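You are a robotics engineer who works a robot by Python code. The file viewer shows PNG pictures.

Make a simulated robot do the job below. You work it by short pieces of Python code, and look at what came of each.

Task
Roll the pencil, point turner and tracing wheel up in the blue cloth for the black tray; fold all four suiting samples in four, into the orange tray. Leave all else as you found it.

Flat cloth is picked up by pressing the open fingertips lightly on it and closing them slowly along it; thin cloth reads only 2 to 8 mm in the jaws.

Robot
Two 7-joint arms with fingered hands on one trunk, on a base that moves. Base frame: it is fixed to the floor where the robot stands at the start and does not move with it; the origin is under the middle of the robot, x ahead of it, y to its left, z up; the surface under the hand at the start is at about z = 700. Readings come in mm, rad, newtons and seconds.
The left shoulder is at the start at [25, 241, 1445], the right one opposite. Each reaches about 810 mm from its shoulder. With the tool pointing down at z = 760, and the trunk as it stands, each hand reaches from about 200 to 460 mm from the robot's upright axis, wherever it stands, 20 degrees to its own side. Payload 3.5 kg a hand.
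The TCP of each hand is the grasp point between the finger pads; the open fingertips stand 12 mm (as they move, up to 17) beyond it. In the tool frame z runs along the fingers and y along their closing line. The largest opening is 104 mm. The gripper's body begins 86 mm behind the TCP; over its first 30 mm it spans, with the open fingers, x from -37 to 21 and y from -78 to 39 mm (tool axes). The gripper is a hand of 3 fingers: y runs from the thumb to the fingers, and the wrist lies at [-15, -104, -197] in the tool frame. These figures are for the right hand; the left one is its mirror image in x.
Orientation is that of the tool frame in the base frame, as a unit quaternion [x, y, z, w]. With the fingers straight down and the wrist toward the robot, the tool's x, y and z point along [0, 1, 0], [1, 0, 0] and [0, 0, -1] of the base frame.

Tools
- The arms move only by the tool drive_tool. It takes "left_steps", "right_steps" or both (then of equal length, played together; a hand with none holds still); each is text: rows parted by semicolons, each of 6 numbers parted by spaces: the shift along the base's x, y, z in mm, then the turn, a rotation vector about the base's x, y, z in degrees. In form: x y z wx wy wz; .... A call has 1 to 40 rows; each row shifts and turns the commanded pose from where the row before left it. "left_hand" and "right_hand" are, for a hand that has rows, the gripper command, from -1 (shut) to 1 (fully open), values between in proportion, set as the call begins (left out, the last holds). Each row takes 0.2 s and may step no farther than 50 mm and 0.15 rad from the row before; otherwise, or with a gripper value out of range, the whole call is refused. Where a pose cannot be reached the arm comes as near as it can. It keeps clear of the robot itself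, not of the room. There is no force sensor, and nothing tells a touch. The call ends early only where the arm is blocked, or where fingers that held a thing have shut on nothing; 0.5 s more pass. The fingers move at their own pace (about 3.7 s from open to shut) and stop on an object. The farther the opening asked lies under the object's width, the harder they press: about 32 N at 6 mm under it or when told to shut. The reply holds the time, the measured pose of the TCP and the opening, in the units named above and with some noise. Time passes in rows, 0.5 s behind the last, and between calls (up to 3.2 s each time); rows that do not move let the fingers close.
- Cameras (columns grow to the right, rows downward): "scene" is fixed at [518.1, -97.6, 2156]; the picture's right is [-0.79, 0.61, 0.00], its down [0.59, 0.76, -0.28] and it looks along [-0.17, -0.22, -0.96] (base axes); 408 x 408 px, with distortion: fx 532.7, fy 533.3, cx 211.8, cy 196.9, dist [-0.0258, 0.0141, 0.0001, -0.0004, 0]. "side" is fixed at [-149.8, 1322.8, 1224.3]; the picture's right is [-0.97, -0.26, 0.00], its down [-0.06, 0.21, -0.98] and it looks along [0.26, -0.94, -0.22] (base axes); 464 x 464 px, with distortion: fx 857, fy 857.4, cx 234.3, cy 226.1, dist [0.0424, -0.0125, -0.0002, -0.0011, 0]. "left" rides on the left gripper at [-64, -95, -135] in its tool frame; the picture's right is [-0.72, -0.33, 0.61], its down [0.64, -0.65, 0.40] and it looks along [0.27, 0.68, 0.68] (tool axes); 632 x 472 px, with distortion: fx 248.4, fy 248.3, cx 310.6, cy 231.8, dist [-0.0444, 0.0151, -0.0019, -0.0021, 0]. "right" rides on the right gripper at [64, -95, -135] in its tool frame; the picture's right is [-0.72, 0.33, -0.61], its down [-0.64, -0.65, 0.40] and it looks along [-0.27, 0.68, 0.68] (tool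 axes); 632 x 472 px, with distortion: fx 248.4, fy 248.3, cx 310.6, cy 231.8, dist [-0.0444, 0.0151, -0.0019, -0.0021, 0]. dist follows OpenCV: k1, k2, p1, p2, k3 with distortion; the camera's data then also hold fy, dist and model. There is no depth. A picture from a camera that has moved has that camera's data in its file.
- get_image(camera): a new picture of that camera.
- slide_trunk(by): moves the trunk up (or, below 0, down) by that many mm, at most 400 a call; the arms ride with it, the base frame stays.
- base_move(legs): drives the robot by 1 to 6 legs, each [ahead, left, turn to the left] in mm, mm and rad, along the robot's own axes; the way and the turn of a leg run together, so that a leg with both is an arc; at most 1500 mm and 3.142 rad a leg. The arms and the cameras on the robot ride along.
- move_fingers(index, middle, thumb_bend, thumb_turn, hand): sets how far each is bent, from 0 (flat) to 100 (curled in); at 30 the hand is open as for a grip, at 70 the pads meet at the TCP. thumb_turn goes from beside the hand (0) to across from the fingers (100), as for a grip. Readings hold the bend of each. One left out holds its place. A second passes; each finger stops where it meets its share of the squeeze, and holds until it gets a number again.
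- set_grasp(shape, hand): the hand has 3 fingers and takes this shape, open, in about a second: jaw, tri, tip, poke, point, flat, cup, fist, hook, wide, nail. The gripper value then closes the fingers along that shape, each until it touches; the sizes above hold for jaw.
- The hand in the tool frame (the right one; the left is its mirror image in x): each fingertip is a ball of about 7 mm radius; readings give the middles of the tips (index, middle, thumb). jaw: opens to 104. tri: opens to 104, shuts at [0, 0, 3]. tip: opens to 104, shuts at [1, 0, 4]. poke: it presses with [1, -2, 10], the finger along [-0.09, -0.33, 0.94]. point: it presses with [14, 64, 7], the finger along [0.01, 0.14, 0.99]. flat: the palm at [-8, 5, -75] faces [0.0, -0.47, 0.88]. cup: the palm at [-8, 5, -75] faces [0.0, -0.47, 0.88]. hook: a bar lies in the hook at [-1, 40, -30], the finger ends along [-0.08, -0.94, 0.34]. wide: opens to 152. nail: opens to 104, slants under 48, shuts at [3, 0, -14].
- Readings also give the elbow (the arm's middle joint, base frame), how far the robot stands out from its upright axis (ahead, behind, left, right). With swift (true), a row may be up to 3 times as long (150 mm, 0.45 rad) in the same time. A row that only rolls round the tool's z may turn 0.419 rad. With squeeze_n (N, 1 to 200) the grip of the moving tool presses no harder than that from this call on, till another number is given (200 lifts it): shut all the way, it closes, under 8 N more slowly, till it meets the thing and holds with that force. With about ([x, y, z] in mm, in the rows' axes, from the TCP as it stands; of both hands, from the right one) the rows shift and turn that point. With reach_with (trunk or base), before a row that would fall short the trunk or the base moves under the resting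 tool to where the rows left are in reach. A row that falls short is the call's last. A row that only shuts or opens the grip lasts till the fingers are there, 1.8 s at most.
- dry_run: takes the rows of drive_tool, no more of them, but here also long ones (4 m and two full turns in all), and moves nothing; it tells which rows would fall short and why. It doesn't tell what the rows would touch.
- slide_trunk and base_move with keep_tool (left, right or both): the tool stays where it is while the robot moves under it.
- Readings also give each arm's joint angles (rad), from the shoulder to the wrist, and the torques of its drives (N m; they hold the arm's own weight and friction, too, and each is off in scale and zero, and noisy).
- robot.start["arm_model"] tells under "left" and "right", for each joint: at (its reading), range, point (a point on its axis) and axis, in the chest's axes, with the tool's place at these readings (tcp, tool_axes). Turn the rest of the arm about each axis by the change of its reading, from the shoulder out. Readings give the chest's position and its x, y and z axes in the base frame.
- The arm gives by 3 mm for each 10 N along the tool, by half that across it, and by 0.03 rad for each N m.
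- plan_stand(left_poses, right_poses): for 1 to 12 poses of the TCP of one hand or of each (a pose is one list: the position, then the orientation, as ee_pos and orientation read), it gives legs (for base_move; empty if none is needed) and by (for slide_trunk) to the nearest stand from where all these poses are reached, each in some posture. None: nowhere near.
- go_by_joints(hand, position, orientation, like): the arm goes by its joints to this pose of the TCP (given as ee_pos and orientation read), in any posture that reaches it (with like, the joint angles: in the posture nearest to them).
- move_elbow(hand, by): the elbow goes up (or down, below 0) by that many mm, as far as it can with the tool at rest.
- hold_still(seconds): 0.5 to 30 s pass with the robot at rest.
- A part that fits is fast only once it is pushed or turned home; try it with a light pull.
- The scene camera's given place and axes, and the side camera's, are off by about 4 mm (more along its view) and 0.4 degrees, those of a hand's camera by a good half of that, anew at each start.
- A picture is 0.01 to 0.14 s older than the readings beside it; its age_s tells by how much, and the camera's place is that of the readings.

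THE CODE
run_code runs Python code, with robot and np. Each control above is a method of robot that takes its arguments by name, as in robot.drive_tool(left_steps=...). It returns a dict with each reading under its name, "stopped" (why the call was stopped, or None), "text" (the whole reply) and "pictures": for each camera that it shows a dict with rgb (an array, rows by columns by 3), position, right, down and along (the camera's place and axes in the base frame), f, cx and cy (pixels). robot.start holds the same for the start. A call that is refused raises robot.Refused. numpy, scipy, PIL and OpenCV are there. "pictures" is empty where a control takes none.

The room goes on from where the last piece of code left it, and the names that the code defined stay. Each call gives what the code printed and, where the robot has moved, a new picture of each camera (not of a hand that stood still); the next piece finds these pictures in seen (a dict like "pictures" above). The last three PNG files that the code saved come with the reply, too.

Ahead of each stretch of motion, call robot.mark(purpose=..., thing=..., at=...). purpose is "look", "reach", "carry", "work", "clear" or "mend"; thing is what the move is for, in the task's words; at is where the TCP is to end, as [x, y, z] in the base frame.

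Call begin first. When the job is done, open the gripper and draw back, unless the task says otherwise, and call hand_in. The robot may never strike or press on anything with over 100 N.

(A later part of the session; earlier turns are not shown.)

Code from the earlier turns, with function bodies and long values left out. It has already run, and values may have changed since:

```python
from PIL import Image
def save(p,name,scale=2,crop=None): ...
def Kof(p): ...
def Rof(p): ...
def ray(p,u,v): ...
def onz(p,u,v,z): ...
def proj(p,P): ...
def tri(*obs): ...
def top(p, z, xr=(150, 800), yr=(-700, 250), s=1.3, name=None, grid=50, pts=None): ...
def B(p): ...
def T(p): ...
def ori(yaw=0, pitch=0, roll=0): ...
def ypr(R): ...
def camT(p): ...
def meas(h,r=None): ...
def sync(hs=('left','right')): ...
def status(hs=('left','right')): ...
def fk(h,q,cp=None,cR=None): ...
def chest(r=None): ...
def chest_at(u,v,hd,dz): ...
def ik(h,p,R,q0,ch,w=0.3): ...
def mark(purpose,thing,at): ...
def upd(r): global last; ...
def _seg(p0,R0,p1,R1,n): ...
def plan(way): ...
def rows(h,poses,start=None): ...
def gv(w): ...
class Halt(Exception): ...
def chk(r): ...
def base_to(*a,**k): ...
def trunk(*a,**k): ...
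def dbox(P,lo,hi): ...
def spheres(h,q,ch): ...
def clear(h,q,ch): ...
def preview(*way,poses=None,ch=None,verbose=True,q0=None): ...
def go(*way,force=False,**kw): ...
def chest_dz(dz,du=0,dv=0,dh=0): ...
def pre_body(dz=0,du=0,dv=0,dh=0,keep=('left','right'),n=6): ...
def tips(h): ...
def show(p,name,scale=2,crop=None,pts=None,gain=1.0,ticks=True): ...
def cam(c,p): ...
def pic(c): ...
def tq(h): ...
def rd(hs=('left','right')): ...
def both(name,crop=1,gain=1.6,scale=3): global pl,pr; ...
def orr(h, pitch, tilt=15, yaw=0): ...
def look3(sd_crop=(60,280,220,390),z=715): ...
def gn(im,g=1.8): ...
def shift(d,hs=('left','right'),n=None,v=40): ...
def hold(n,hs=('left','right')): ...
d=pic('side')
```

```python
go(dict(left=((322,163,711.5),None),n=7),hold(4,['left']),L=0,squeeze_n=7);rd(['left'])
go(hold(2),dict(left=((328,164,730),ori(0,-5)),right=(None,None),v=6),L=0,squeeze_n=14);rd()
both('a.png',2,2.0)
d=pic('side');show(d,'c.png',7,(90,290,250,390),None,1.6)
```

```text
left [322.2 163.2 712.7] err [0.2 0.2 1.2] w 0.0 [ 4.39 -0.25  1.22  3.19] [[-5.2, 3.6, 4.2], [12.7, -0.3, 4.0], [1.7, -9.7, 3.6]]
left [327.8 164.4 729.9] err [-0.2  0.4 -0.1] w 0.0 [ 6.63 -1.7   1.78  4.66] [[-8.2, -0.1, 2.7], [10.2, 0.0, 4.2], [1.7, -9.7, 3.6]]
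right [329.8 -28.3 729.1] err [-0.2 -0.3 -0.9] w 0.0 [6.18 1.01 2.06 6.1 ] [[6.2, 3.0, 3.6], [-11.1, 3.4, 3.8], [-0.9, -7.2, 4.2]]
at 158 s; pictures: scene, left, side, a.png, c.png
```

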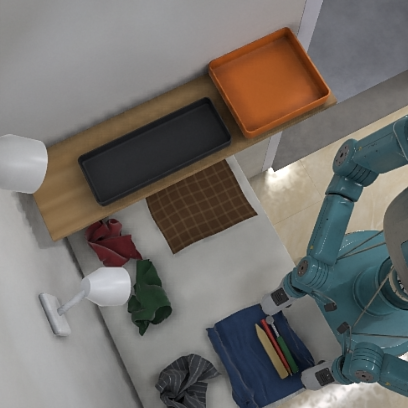

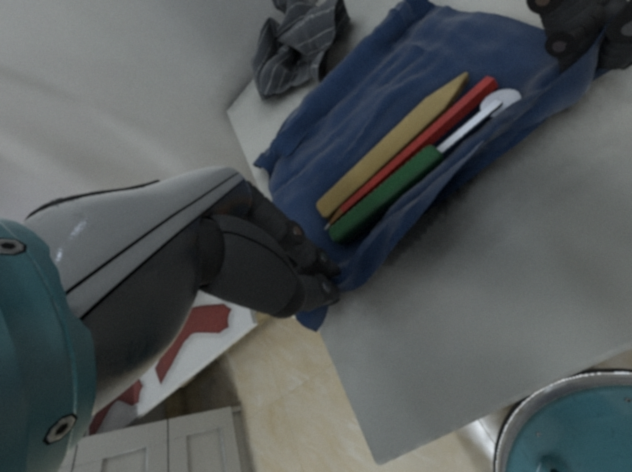

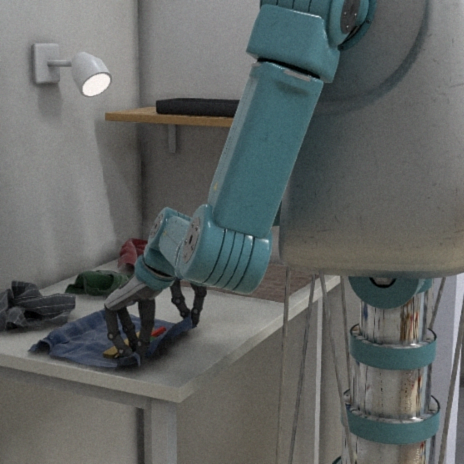

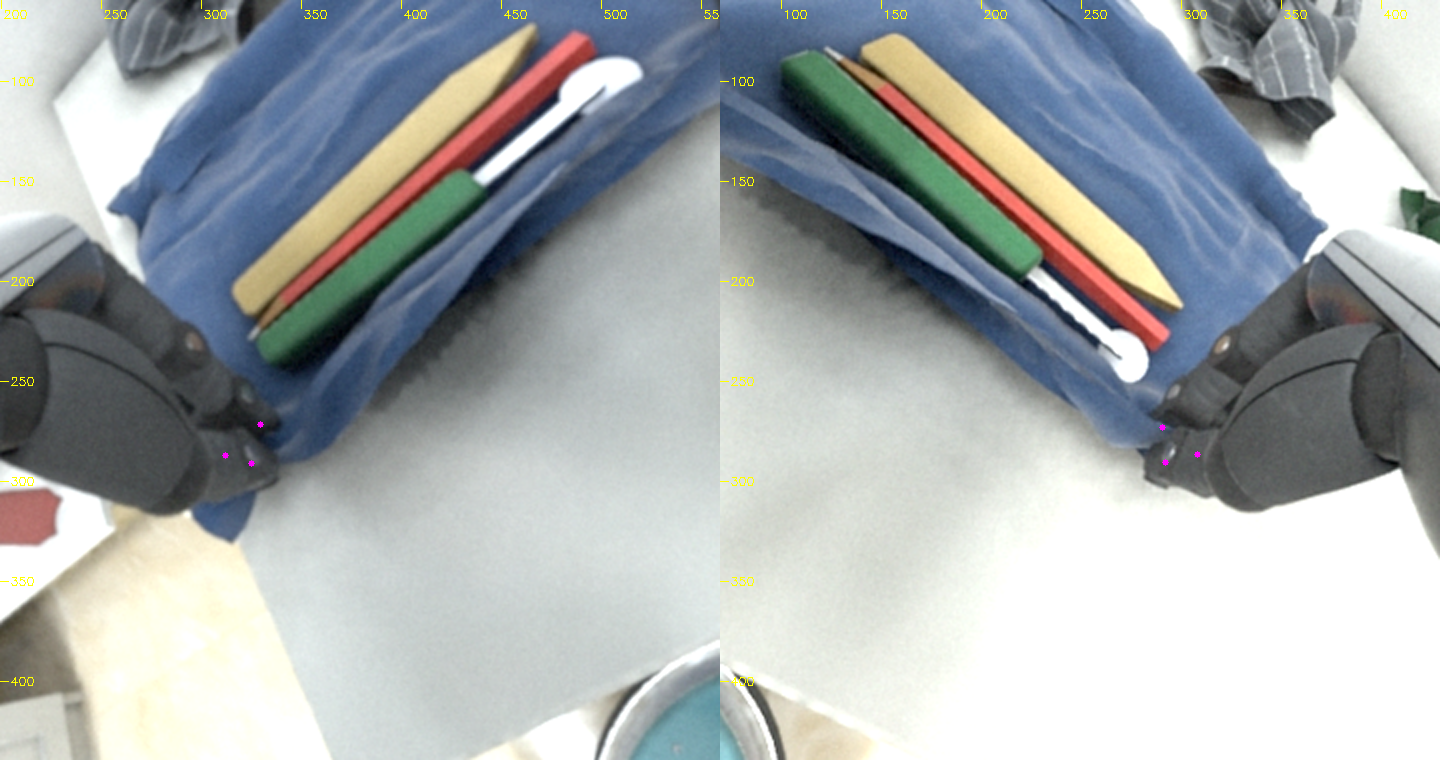

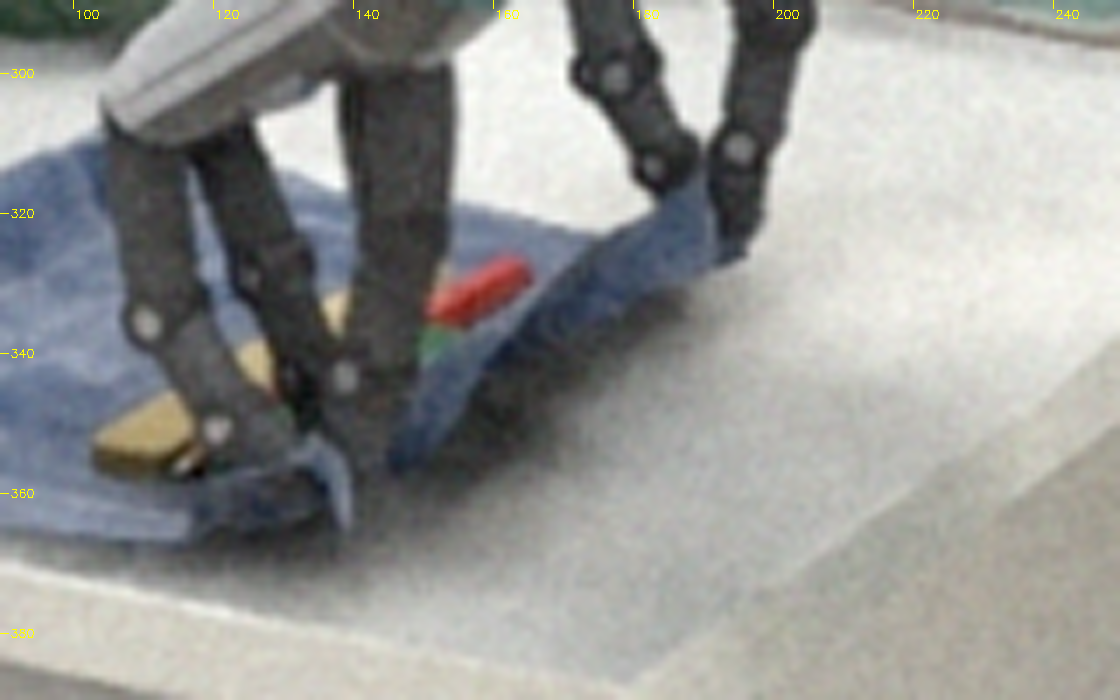

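```python
mark('work','blue cloth',[395,-29,730])
go(dict(right=((345,-29,750),ori(0,-12)),left=((345,165,750),ori(0,-12)),v=8),dict(right=((372,-29,752),ori(0,-22)),left=((372,165,752),ori(0,-22)),v=8),dict(right=((388,-29,744),ori(0,-28)),left=((388,165,744),ori(0,-28)),v=7));rd()
look3((50,280,220,390),712)
```

```text
left [386.7 165.4 744.1] err [-1.3  0.4  0.1] w 0.0 [10.86 -2.21  1.75  4.16] [[-8.2, -0.1, 2.7], [10.2, 0.0, 4.2], [1.7, -9.7, 3.6]]
right [387.4 -29.5 743.5] err [-0.6 -0.5 -0.5] w 0.0 [10.58  0.82  2.2   5.87] [[6.2, 3.0, 3.6], [-11.1, 3.4, 3.8], [-2.0, -5.8, 3.1]]
at 161 s; pictures: scene, right, left, side, a.png, b.png, c.png
```

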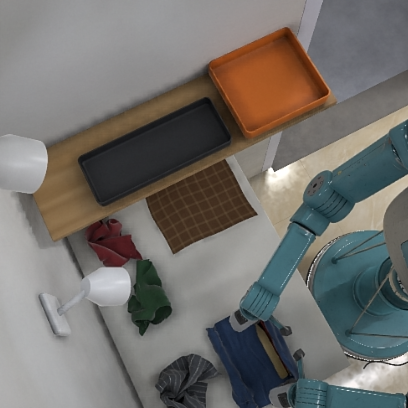

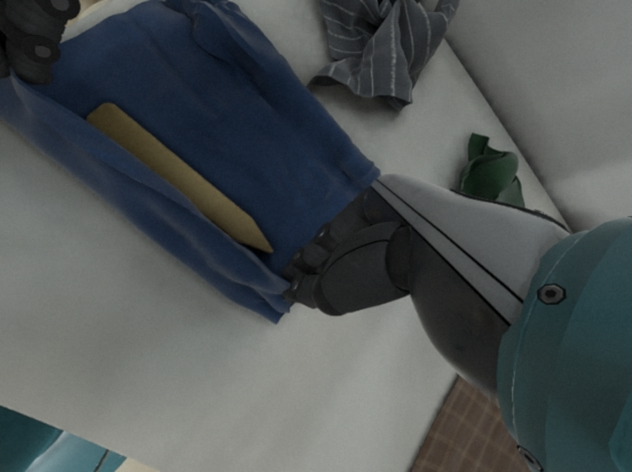

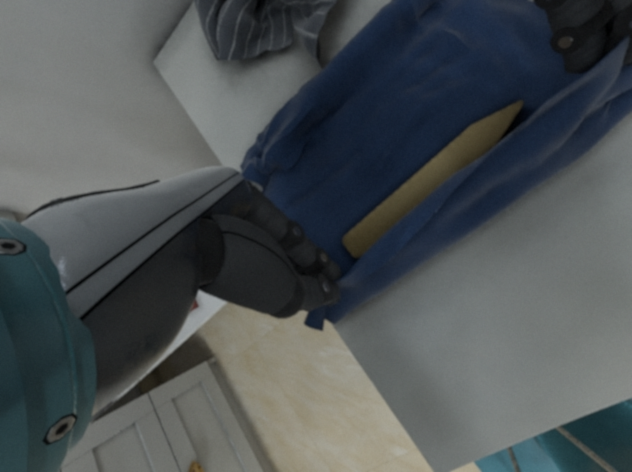

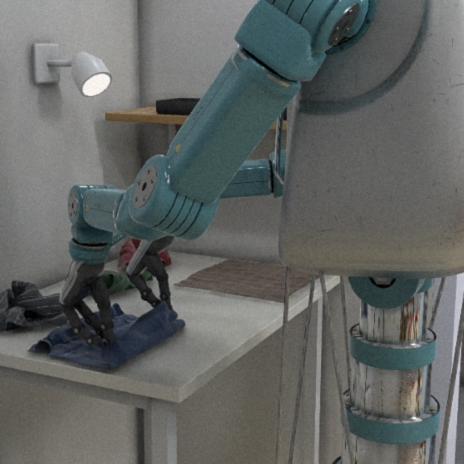

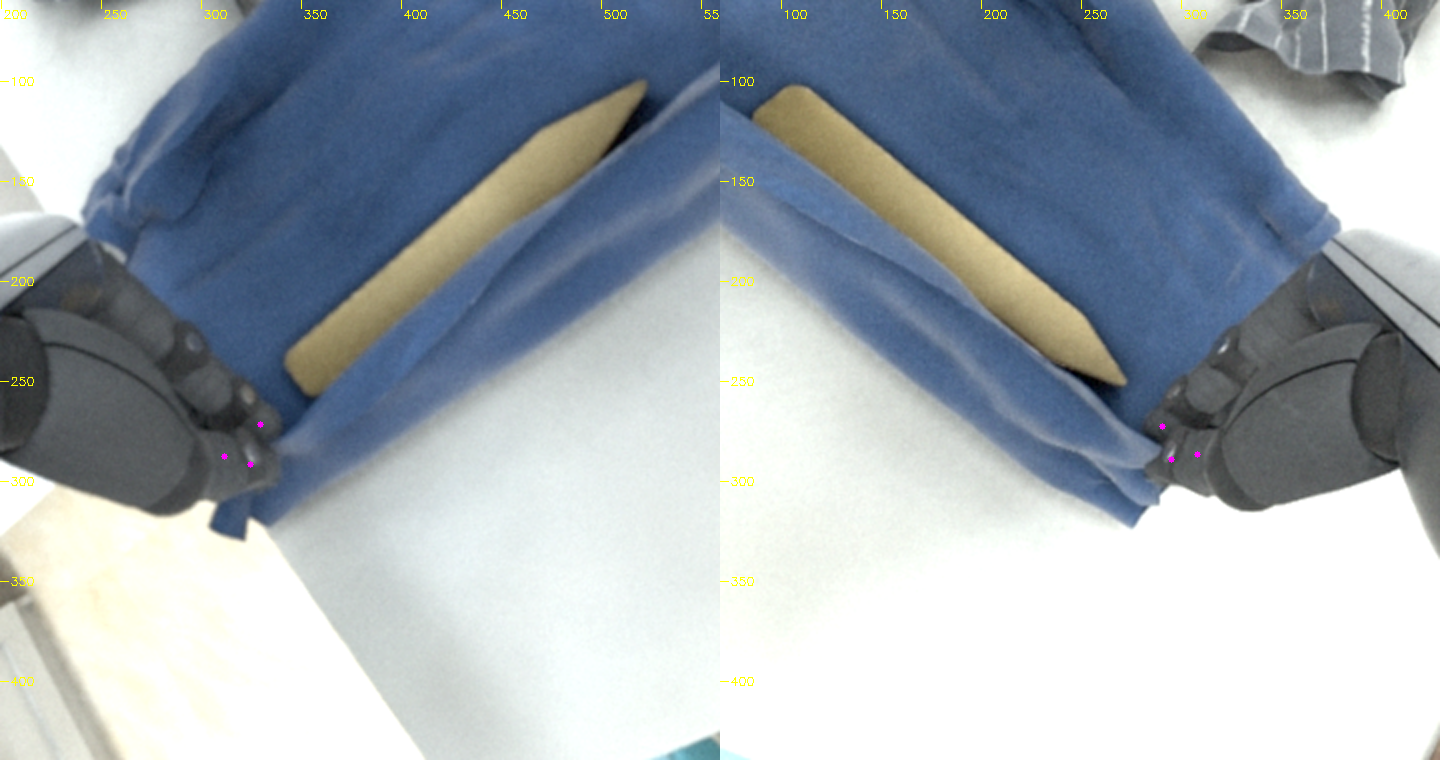

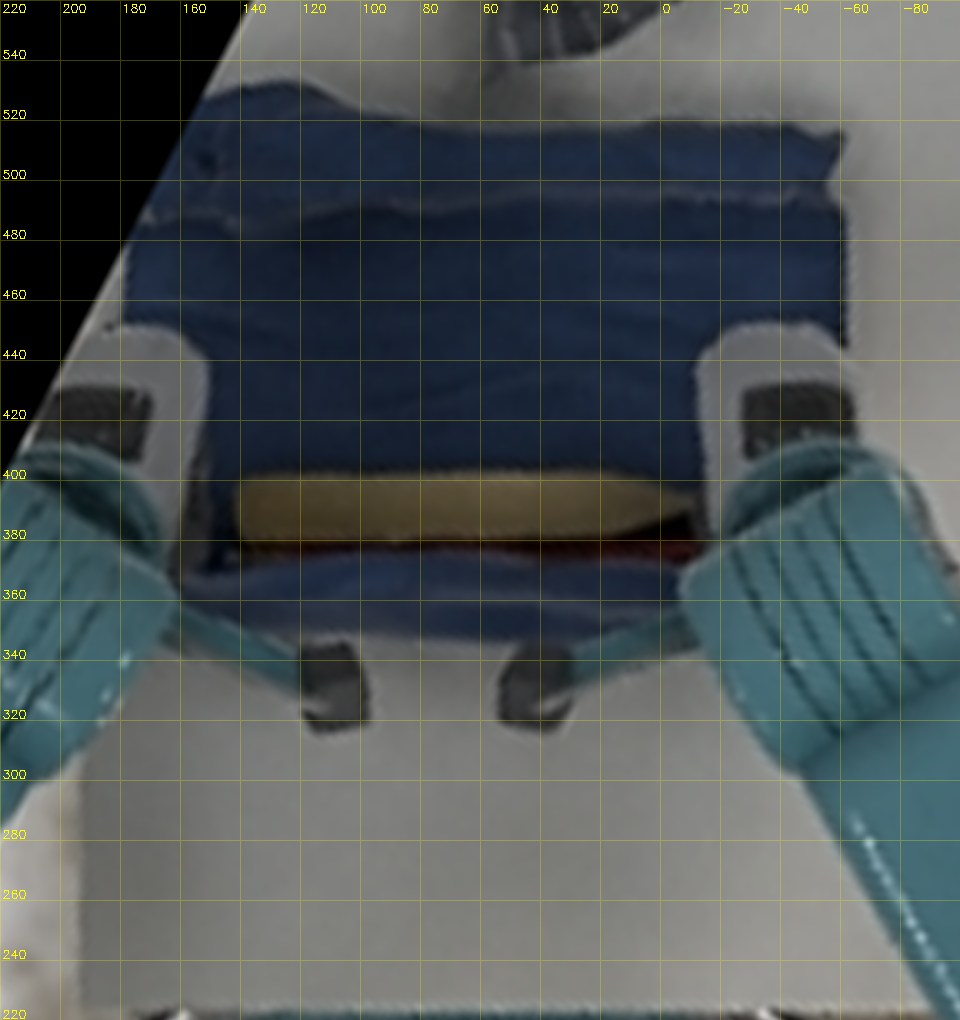

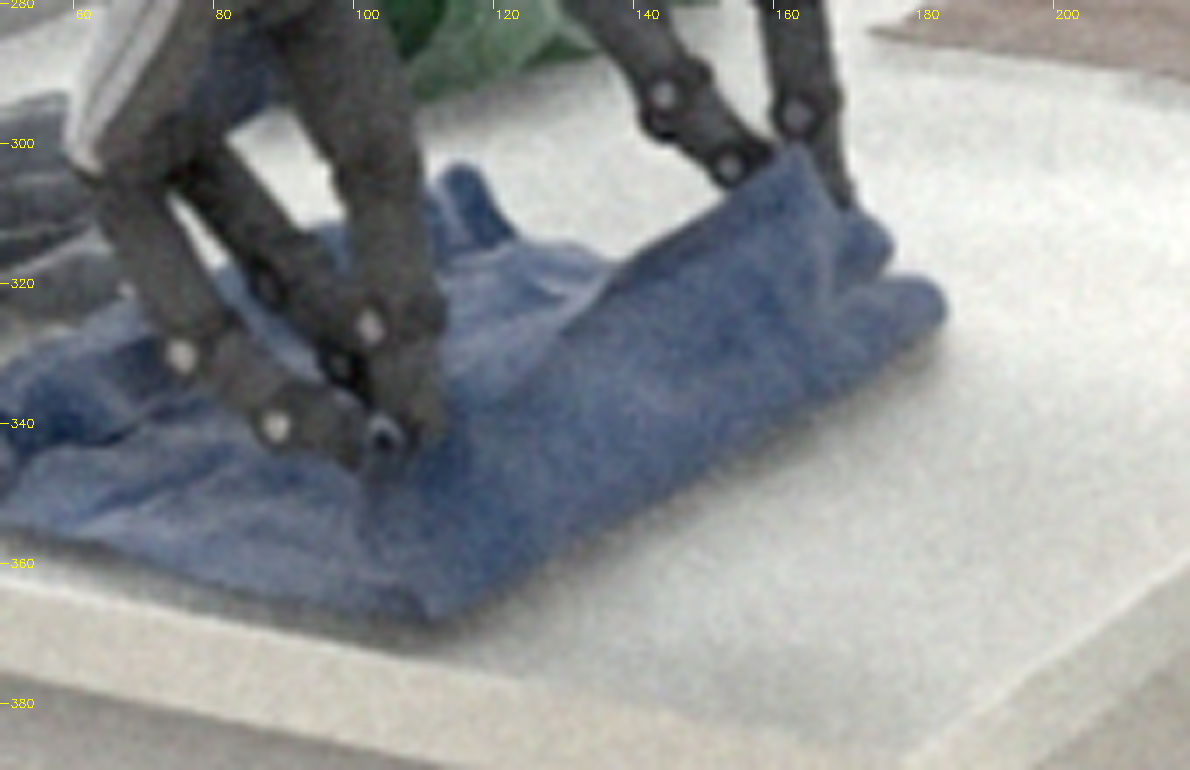

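```python
way=[dict(right=((408,-30,738),ori(0,-26)),left=((408,166,738),ori(0,-26)),v=7),dict(right=((419,-30,727),ori(0,-24)),left=((419,166,727),ori(0,-24)),v=6)]
preview(*way);go(*way);rd()
look3((40,280,210,390),712)
```

```text
left 6 rows; clearance (72, 'table', 14, 5) ik err 0.0 end elbow [ 170.  310. 1034.] q [ 0.71 -0.01 -0.74  0.84  0.29 -1.17  0.59] ext 553
right 6 rows; clearance (72, 'table', 14, 5) ik err 0.0 end elbow [ 157. -155. 1022.] q [ 0.64  0.08 -0.62  0.96  0.27 -1.2   0.49] ext 541
left [417.6 166.2 726.3] err [-1.4  0.2 -0.7] w 0.0 [11.33 -1.52  1.58  4.35] [[-8.2, -0.1, 2.7], [10.2, 0.0, 4.2], [1.7, -9.7, 3.6]]
right [418.1 -30.3 726. ] err [-0.9 -0.3 -1. ] w 0.0 [11.2   0.93  1.94  5.65] [[6.2, 3.0, 3.6], [-11.1, 3.4, 3.8], [-2.0, -5.8, 3.1]]
at 163 s; pictures: scene, right, left, side, a.png, b.png, c.png
```

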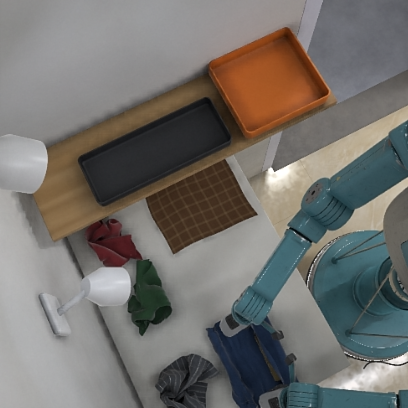

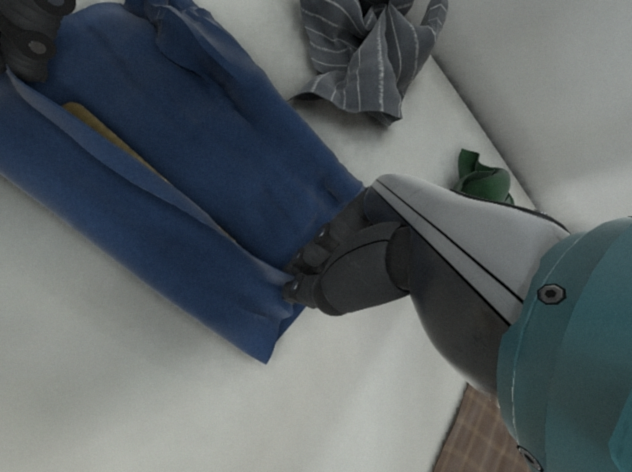

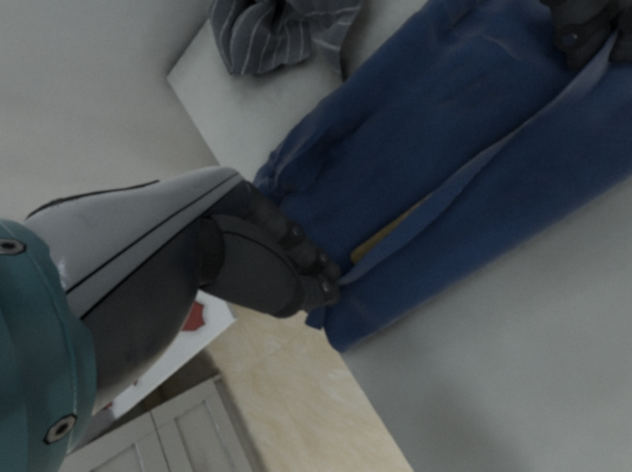

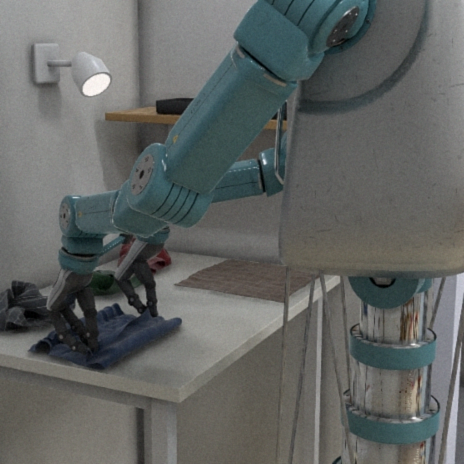

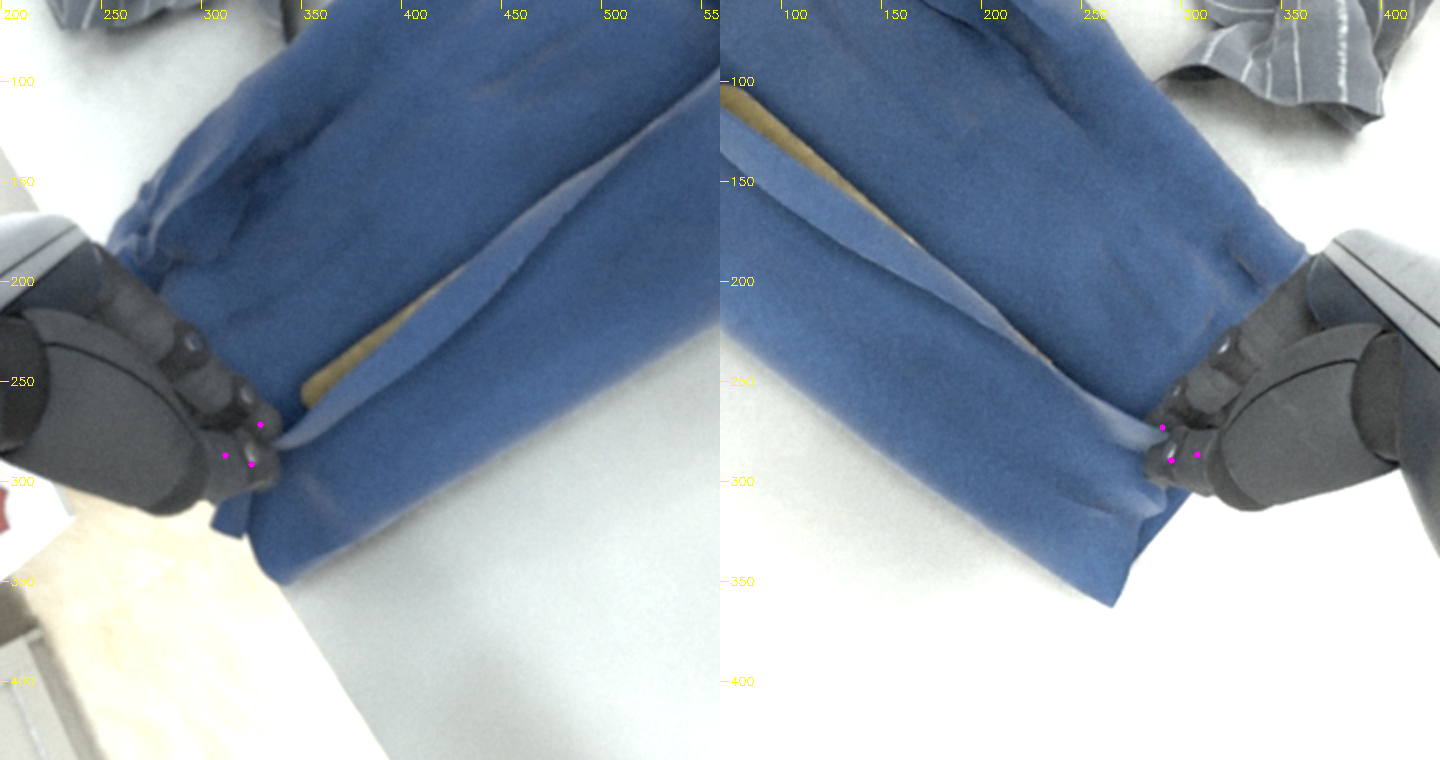

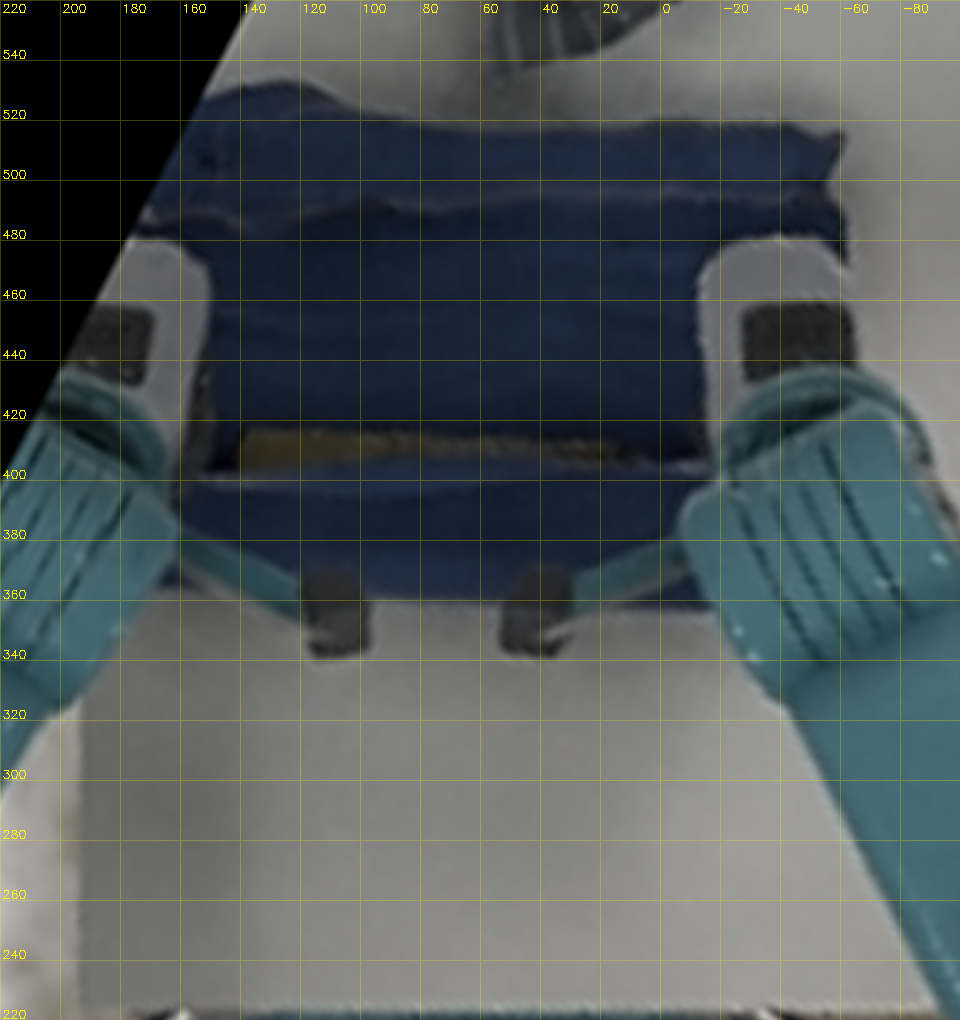

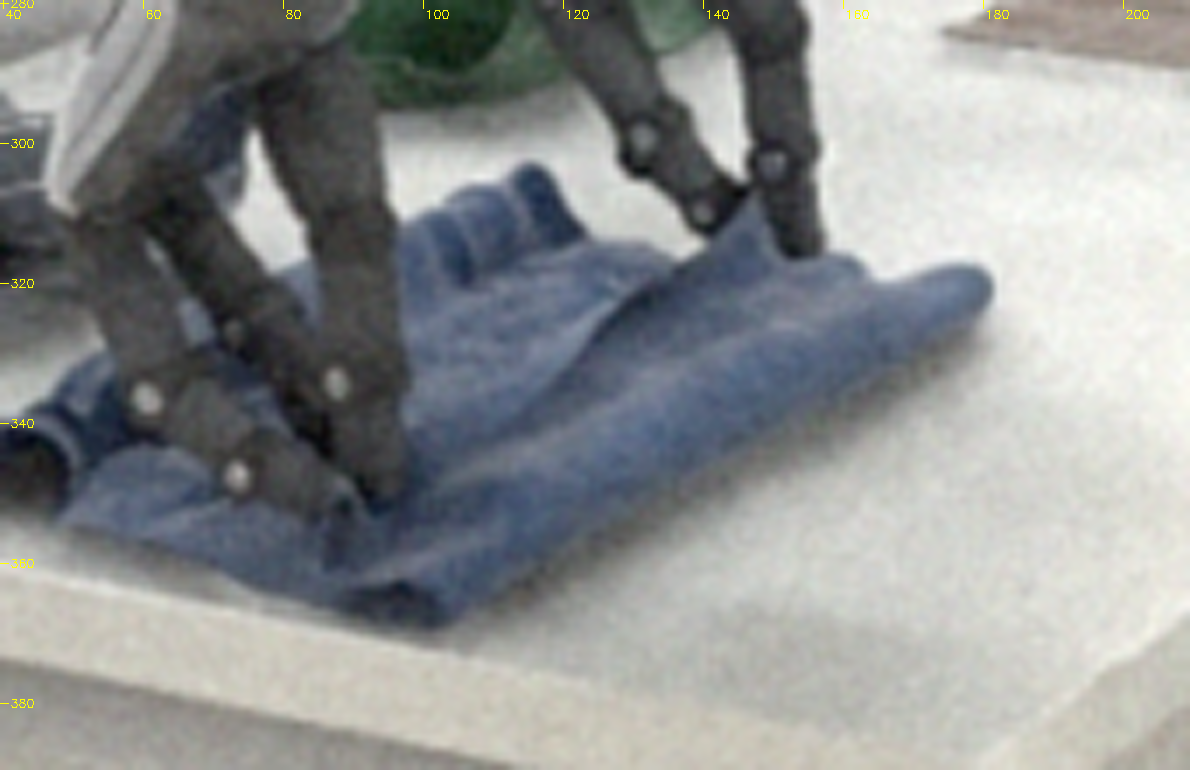

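```python
go(dict(right=((424,-30,724),ori(0,-20)),left=((424,166,724),ori(0,-20)),n=2),dict(right=((436,-30,722),ori(0,-12)),left=((436,166,722),ori(0,-12)),n=3),L=14,R=14,squeeze_n=200)
mark('reach','blue cloth',[500,-35,740])
go(dict(right=((448,-30,724),ori(0,-6)),left=((448,166,724),ori(0,-6)),n=2),dict(right=((460,-32,755),ori(0,4)),left=((460,162,755),ori(0,4)),n=3),dict(right=((490,-35,755),ori(0,6)),left=((490,155,755),ori(0,6)),n=3),L=40,R=40);rd()
pl=pic('left');pr=pic('right')
a=top(pl,712,xr=(380,560),yr=(-100,220),s=3.3,grid=20);b=top(pr,712,xr=(380,560),yr=(-100,220),s=3.3,grid=20)
Image.fromarray(gn(np.vstack([a,b]),2.0)).save('a.png')
s=pic('scene');Image.fromarray(gn(top(s,712,xr=(300,560),yr=(-100,220),s=3,grid=20),1.6)).save('b.png')
d=pic('side');show(d,'c.png',7,(10,280,200,390),None,1.6)
```

```text
left [488.5 155.6 754.4] err [-1.5  0.6 -0.6] w 41.0 [10.45 -2.22  1.88  4.99] [[-5.9, 26.5, 3.9], [11.2, 26.7, 3.4], [0.5, -27.9, 1.7]]
right [489.6 -35.7 754.2] err [-0.4 -0.7 -0.8] w 38.6 [10.43  0.34  2.46  6.24] [[5.5, 27.2, 3.6], [-11.3, 27.4, 4.1], [-0.3, -27.9, 2.9]]
at 166 s; pictures: scene, right, left, side, a.png, b.png, c.png
```

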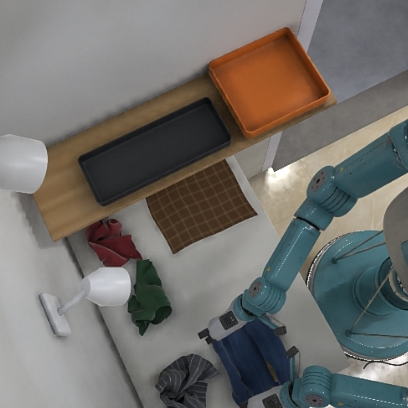

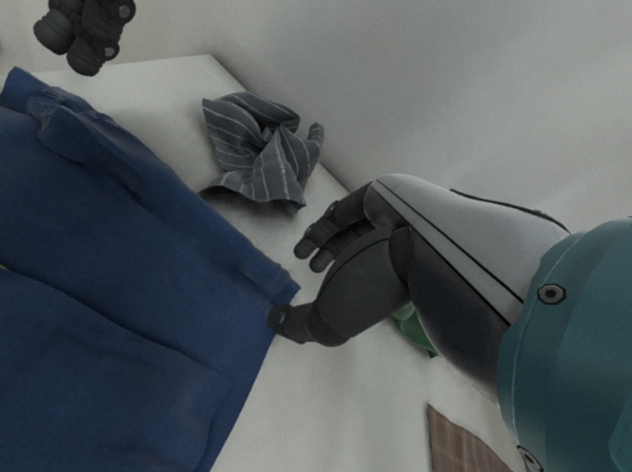

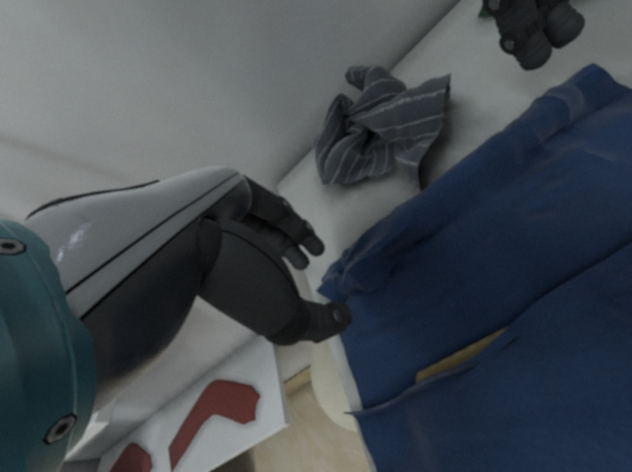

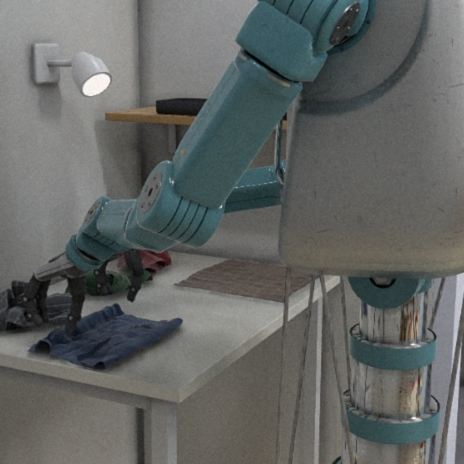

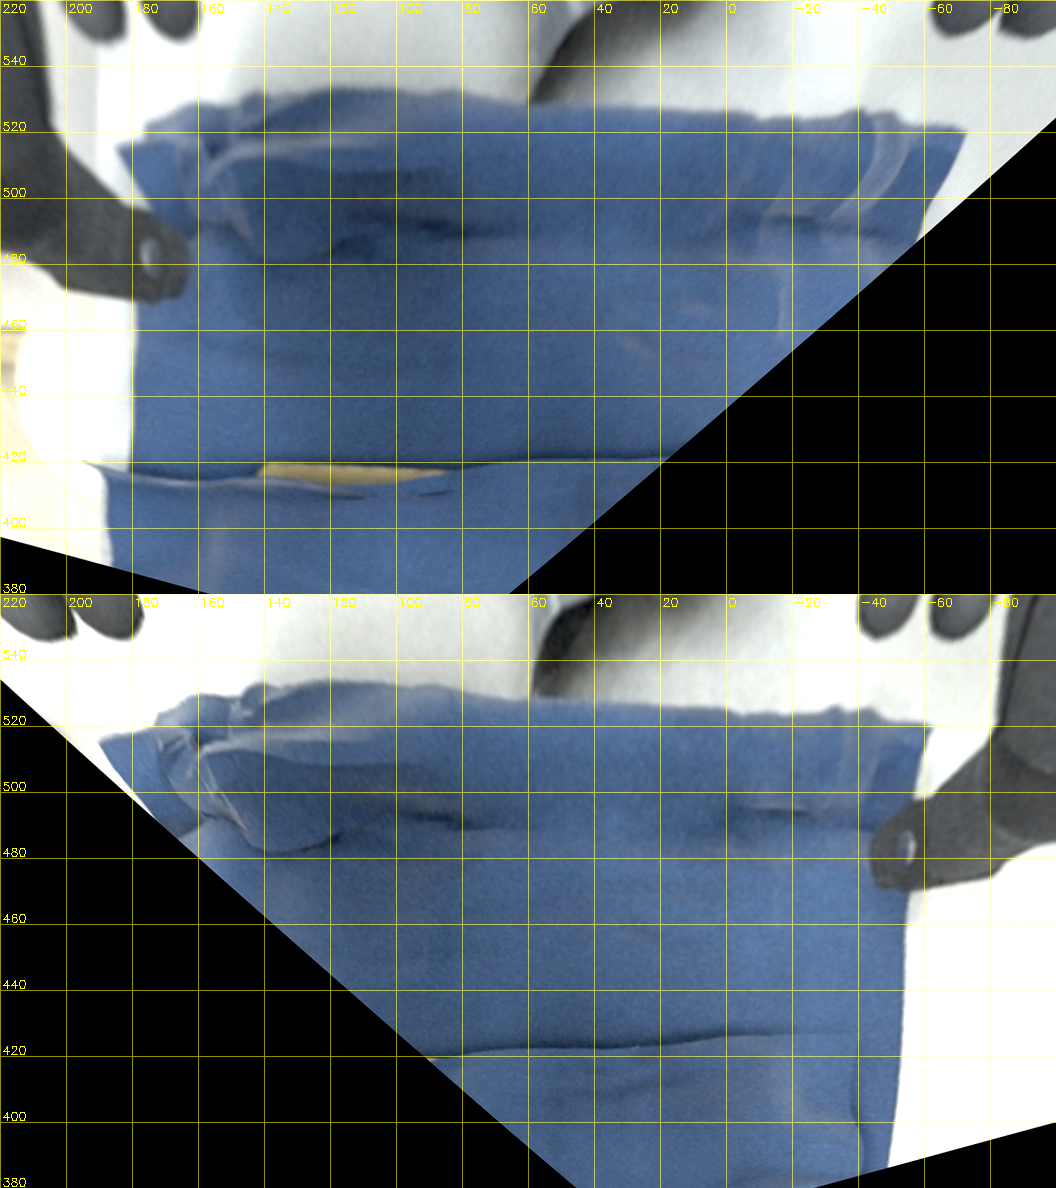

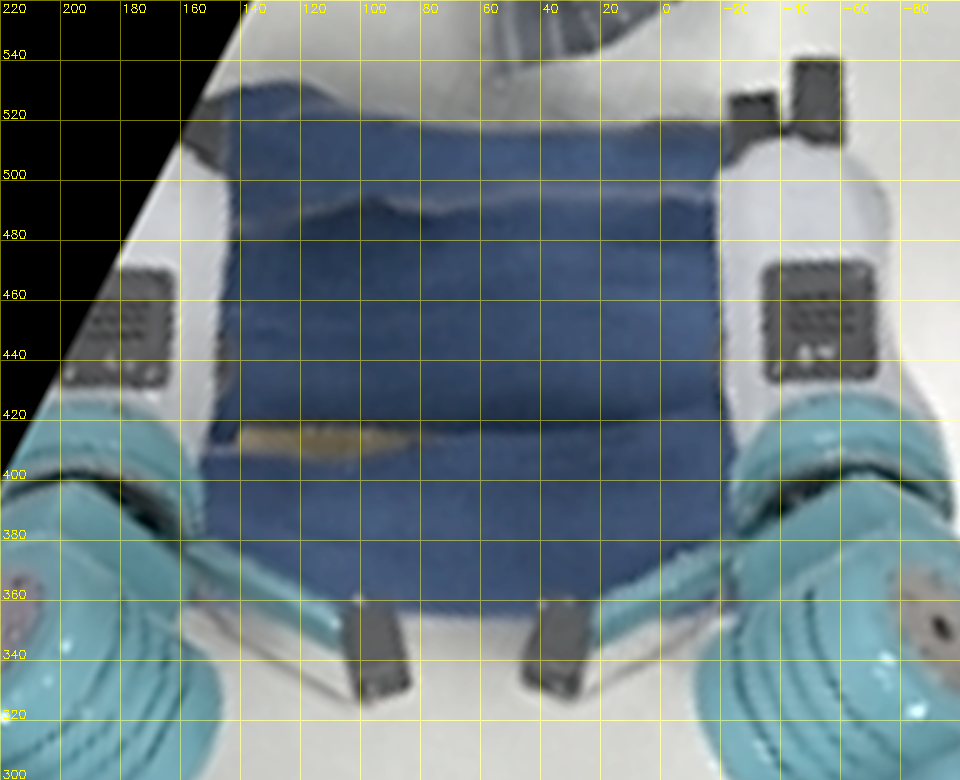

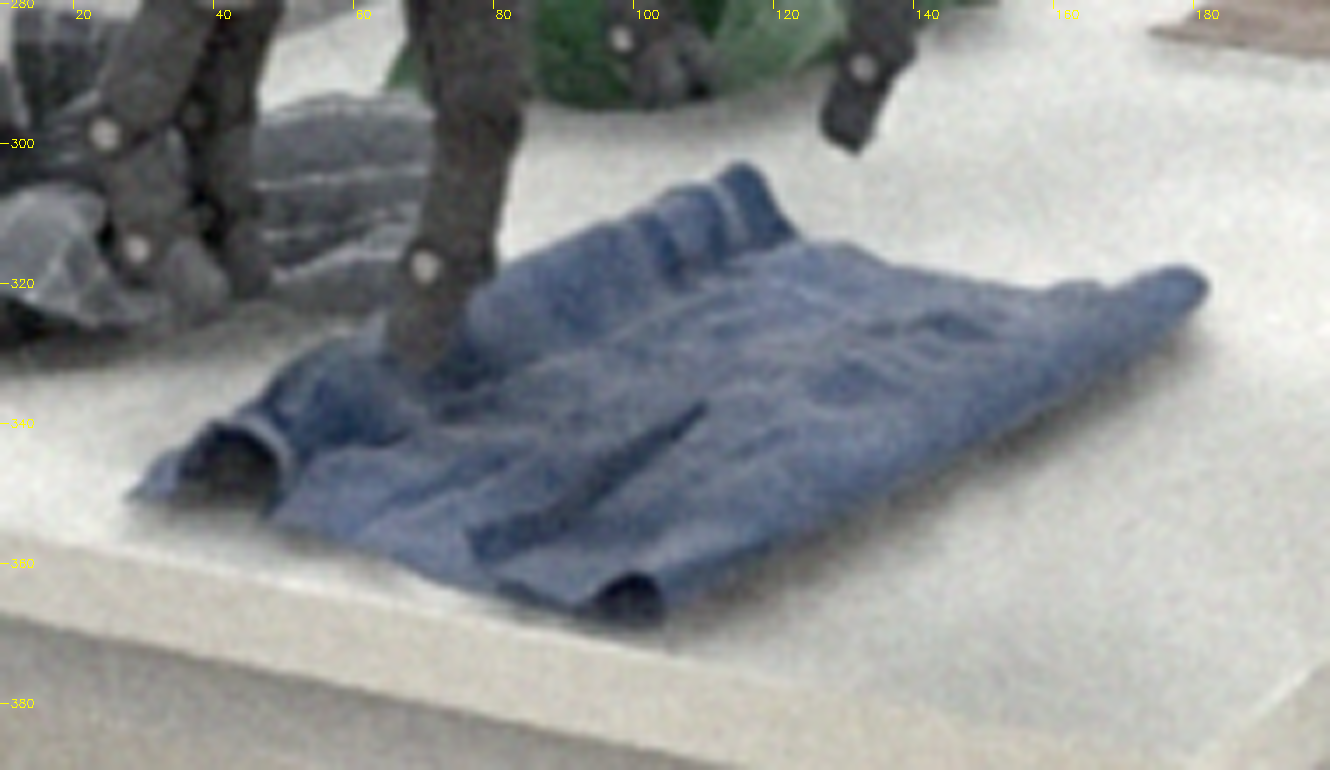

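```python
way=[dict(right=((507,-35,735),ori(0,6)),left=((507,152,735),ori(0,6)),v=12),dict(right=((507,-35,714.5),None),left=((507,152,714.5),None),v=8)]
preview(*way);go(*way,L=40,R=40);rd()
mark('work','blue cloth',[440,-35,790])
go(shift((-5,0,-1.5),n=5),hold(5),L=0,R=0,squeeze_n=7);rd()
go(hold(2),dict(right=((497,-35,738),None),left=((497,152,738),None),v=7),L=0,R=0,squeeze_n=12);rd()
look3((10,270,200,390))
```

```text
left 6 rows; clearance (72, 'table', 14, 5) ik err 0.0 end elbow [ 172.  289. 1038.] q [ 0.73 -0.07 -0.9   0.6  -0.21 -0.6   1.07] ext 571
right 6 rows; clearance (72, 'table', 14, 5) ik err 0.0 end elbow [ 153. -157. 1018.] q [ 0.63  0.09 -0.75  0.83 -0.13 -0.62  0.86] ext 554
left [505.2 152.9 714.4] err [-1.8  0.9 -0.1] w 41.0 [10.99 -3.14  1.33  3.56] [[-5.9, 26.5, 3.9], [11.2, 26.7, 3.4], [-0.4, -26.8, 1.8]]
right [506.6 -34.8 715.1] err [-0.4  0.2  0.6] w 39.2 [10.52 -0.74  1.29  4.65] [[5.5, 27.2, 3.6], [-11.3, 27.4, 4.1], [-1.5, -28.0, 2.8]]
left [501.5 151.4 714.5] err [-0.5 -0.6  1.5] w 0.0 [ 9.25 -1.71  1.39  2.42] [[-5.6, 2.8, 3.7], [11.5, 1.7, 4.7], [0.1, -10.5, 4.8]]
right [502.1 -34.9 714.6] err [0.1 0.1 1.6] w 0.0 [9.09 0.74 1.55 4.55] [[5.1, 2.2, 3.5], [-10.8, 2.1, 5.0], [0.5, -10.8, 4.3]]
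left [496.  152.6 736.6] err [-1.   0.6 -1.4] w 0.0 [11.25 -1.95  2.39  4.3 ] [[-5.6, 2.8, 3.7], [11.2, 1.4, 4.3], [1.6, -10.0, 4.5]]
right [496.5 -35.8 736.6] err [-0.5 -0.8 -1.4] w 0.0 [10.36  0.62  2.33  6.45] [[7.4, 3.3, 4.3], [-12.2, 0.7, 3.5], [0.8, -9.8, 4.0]]
at 172 s; pictures: scene, right, left, side, a.png, b.png, c.png
```

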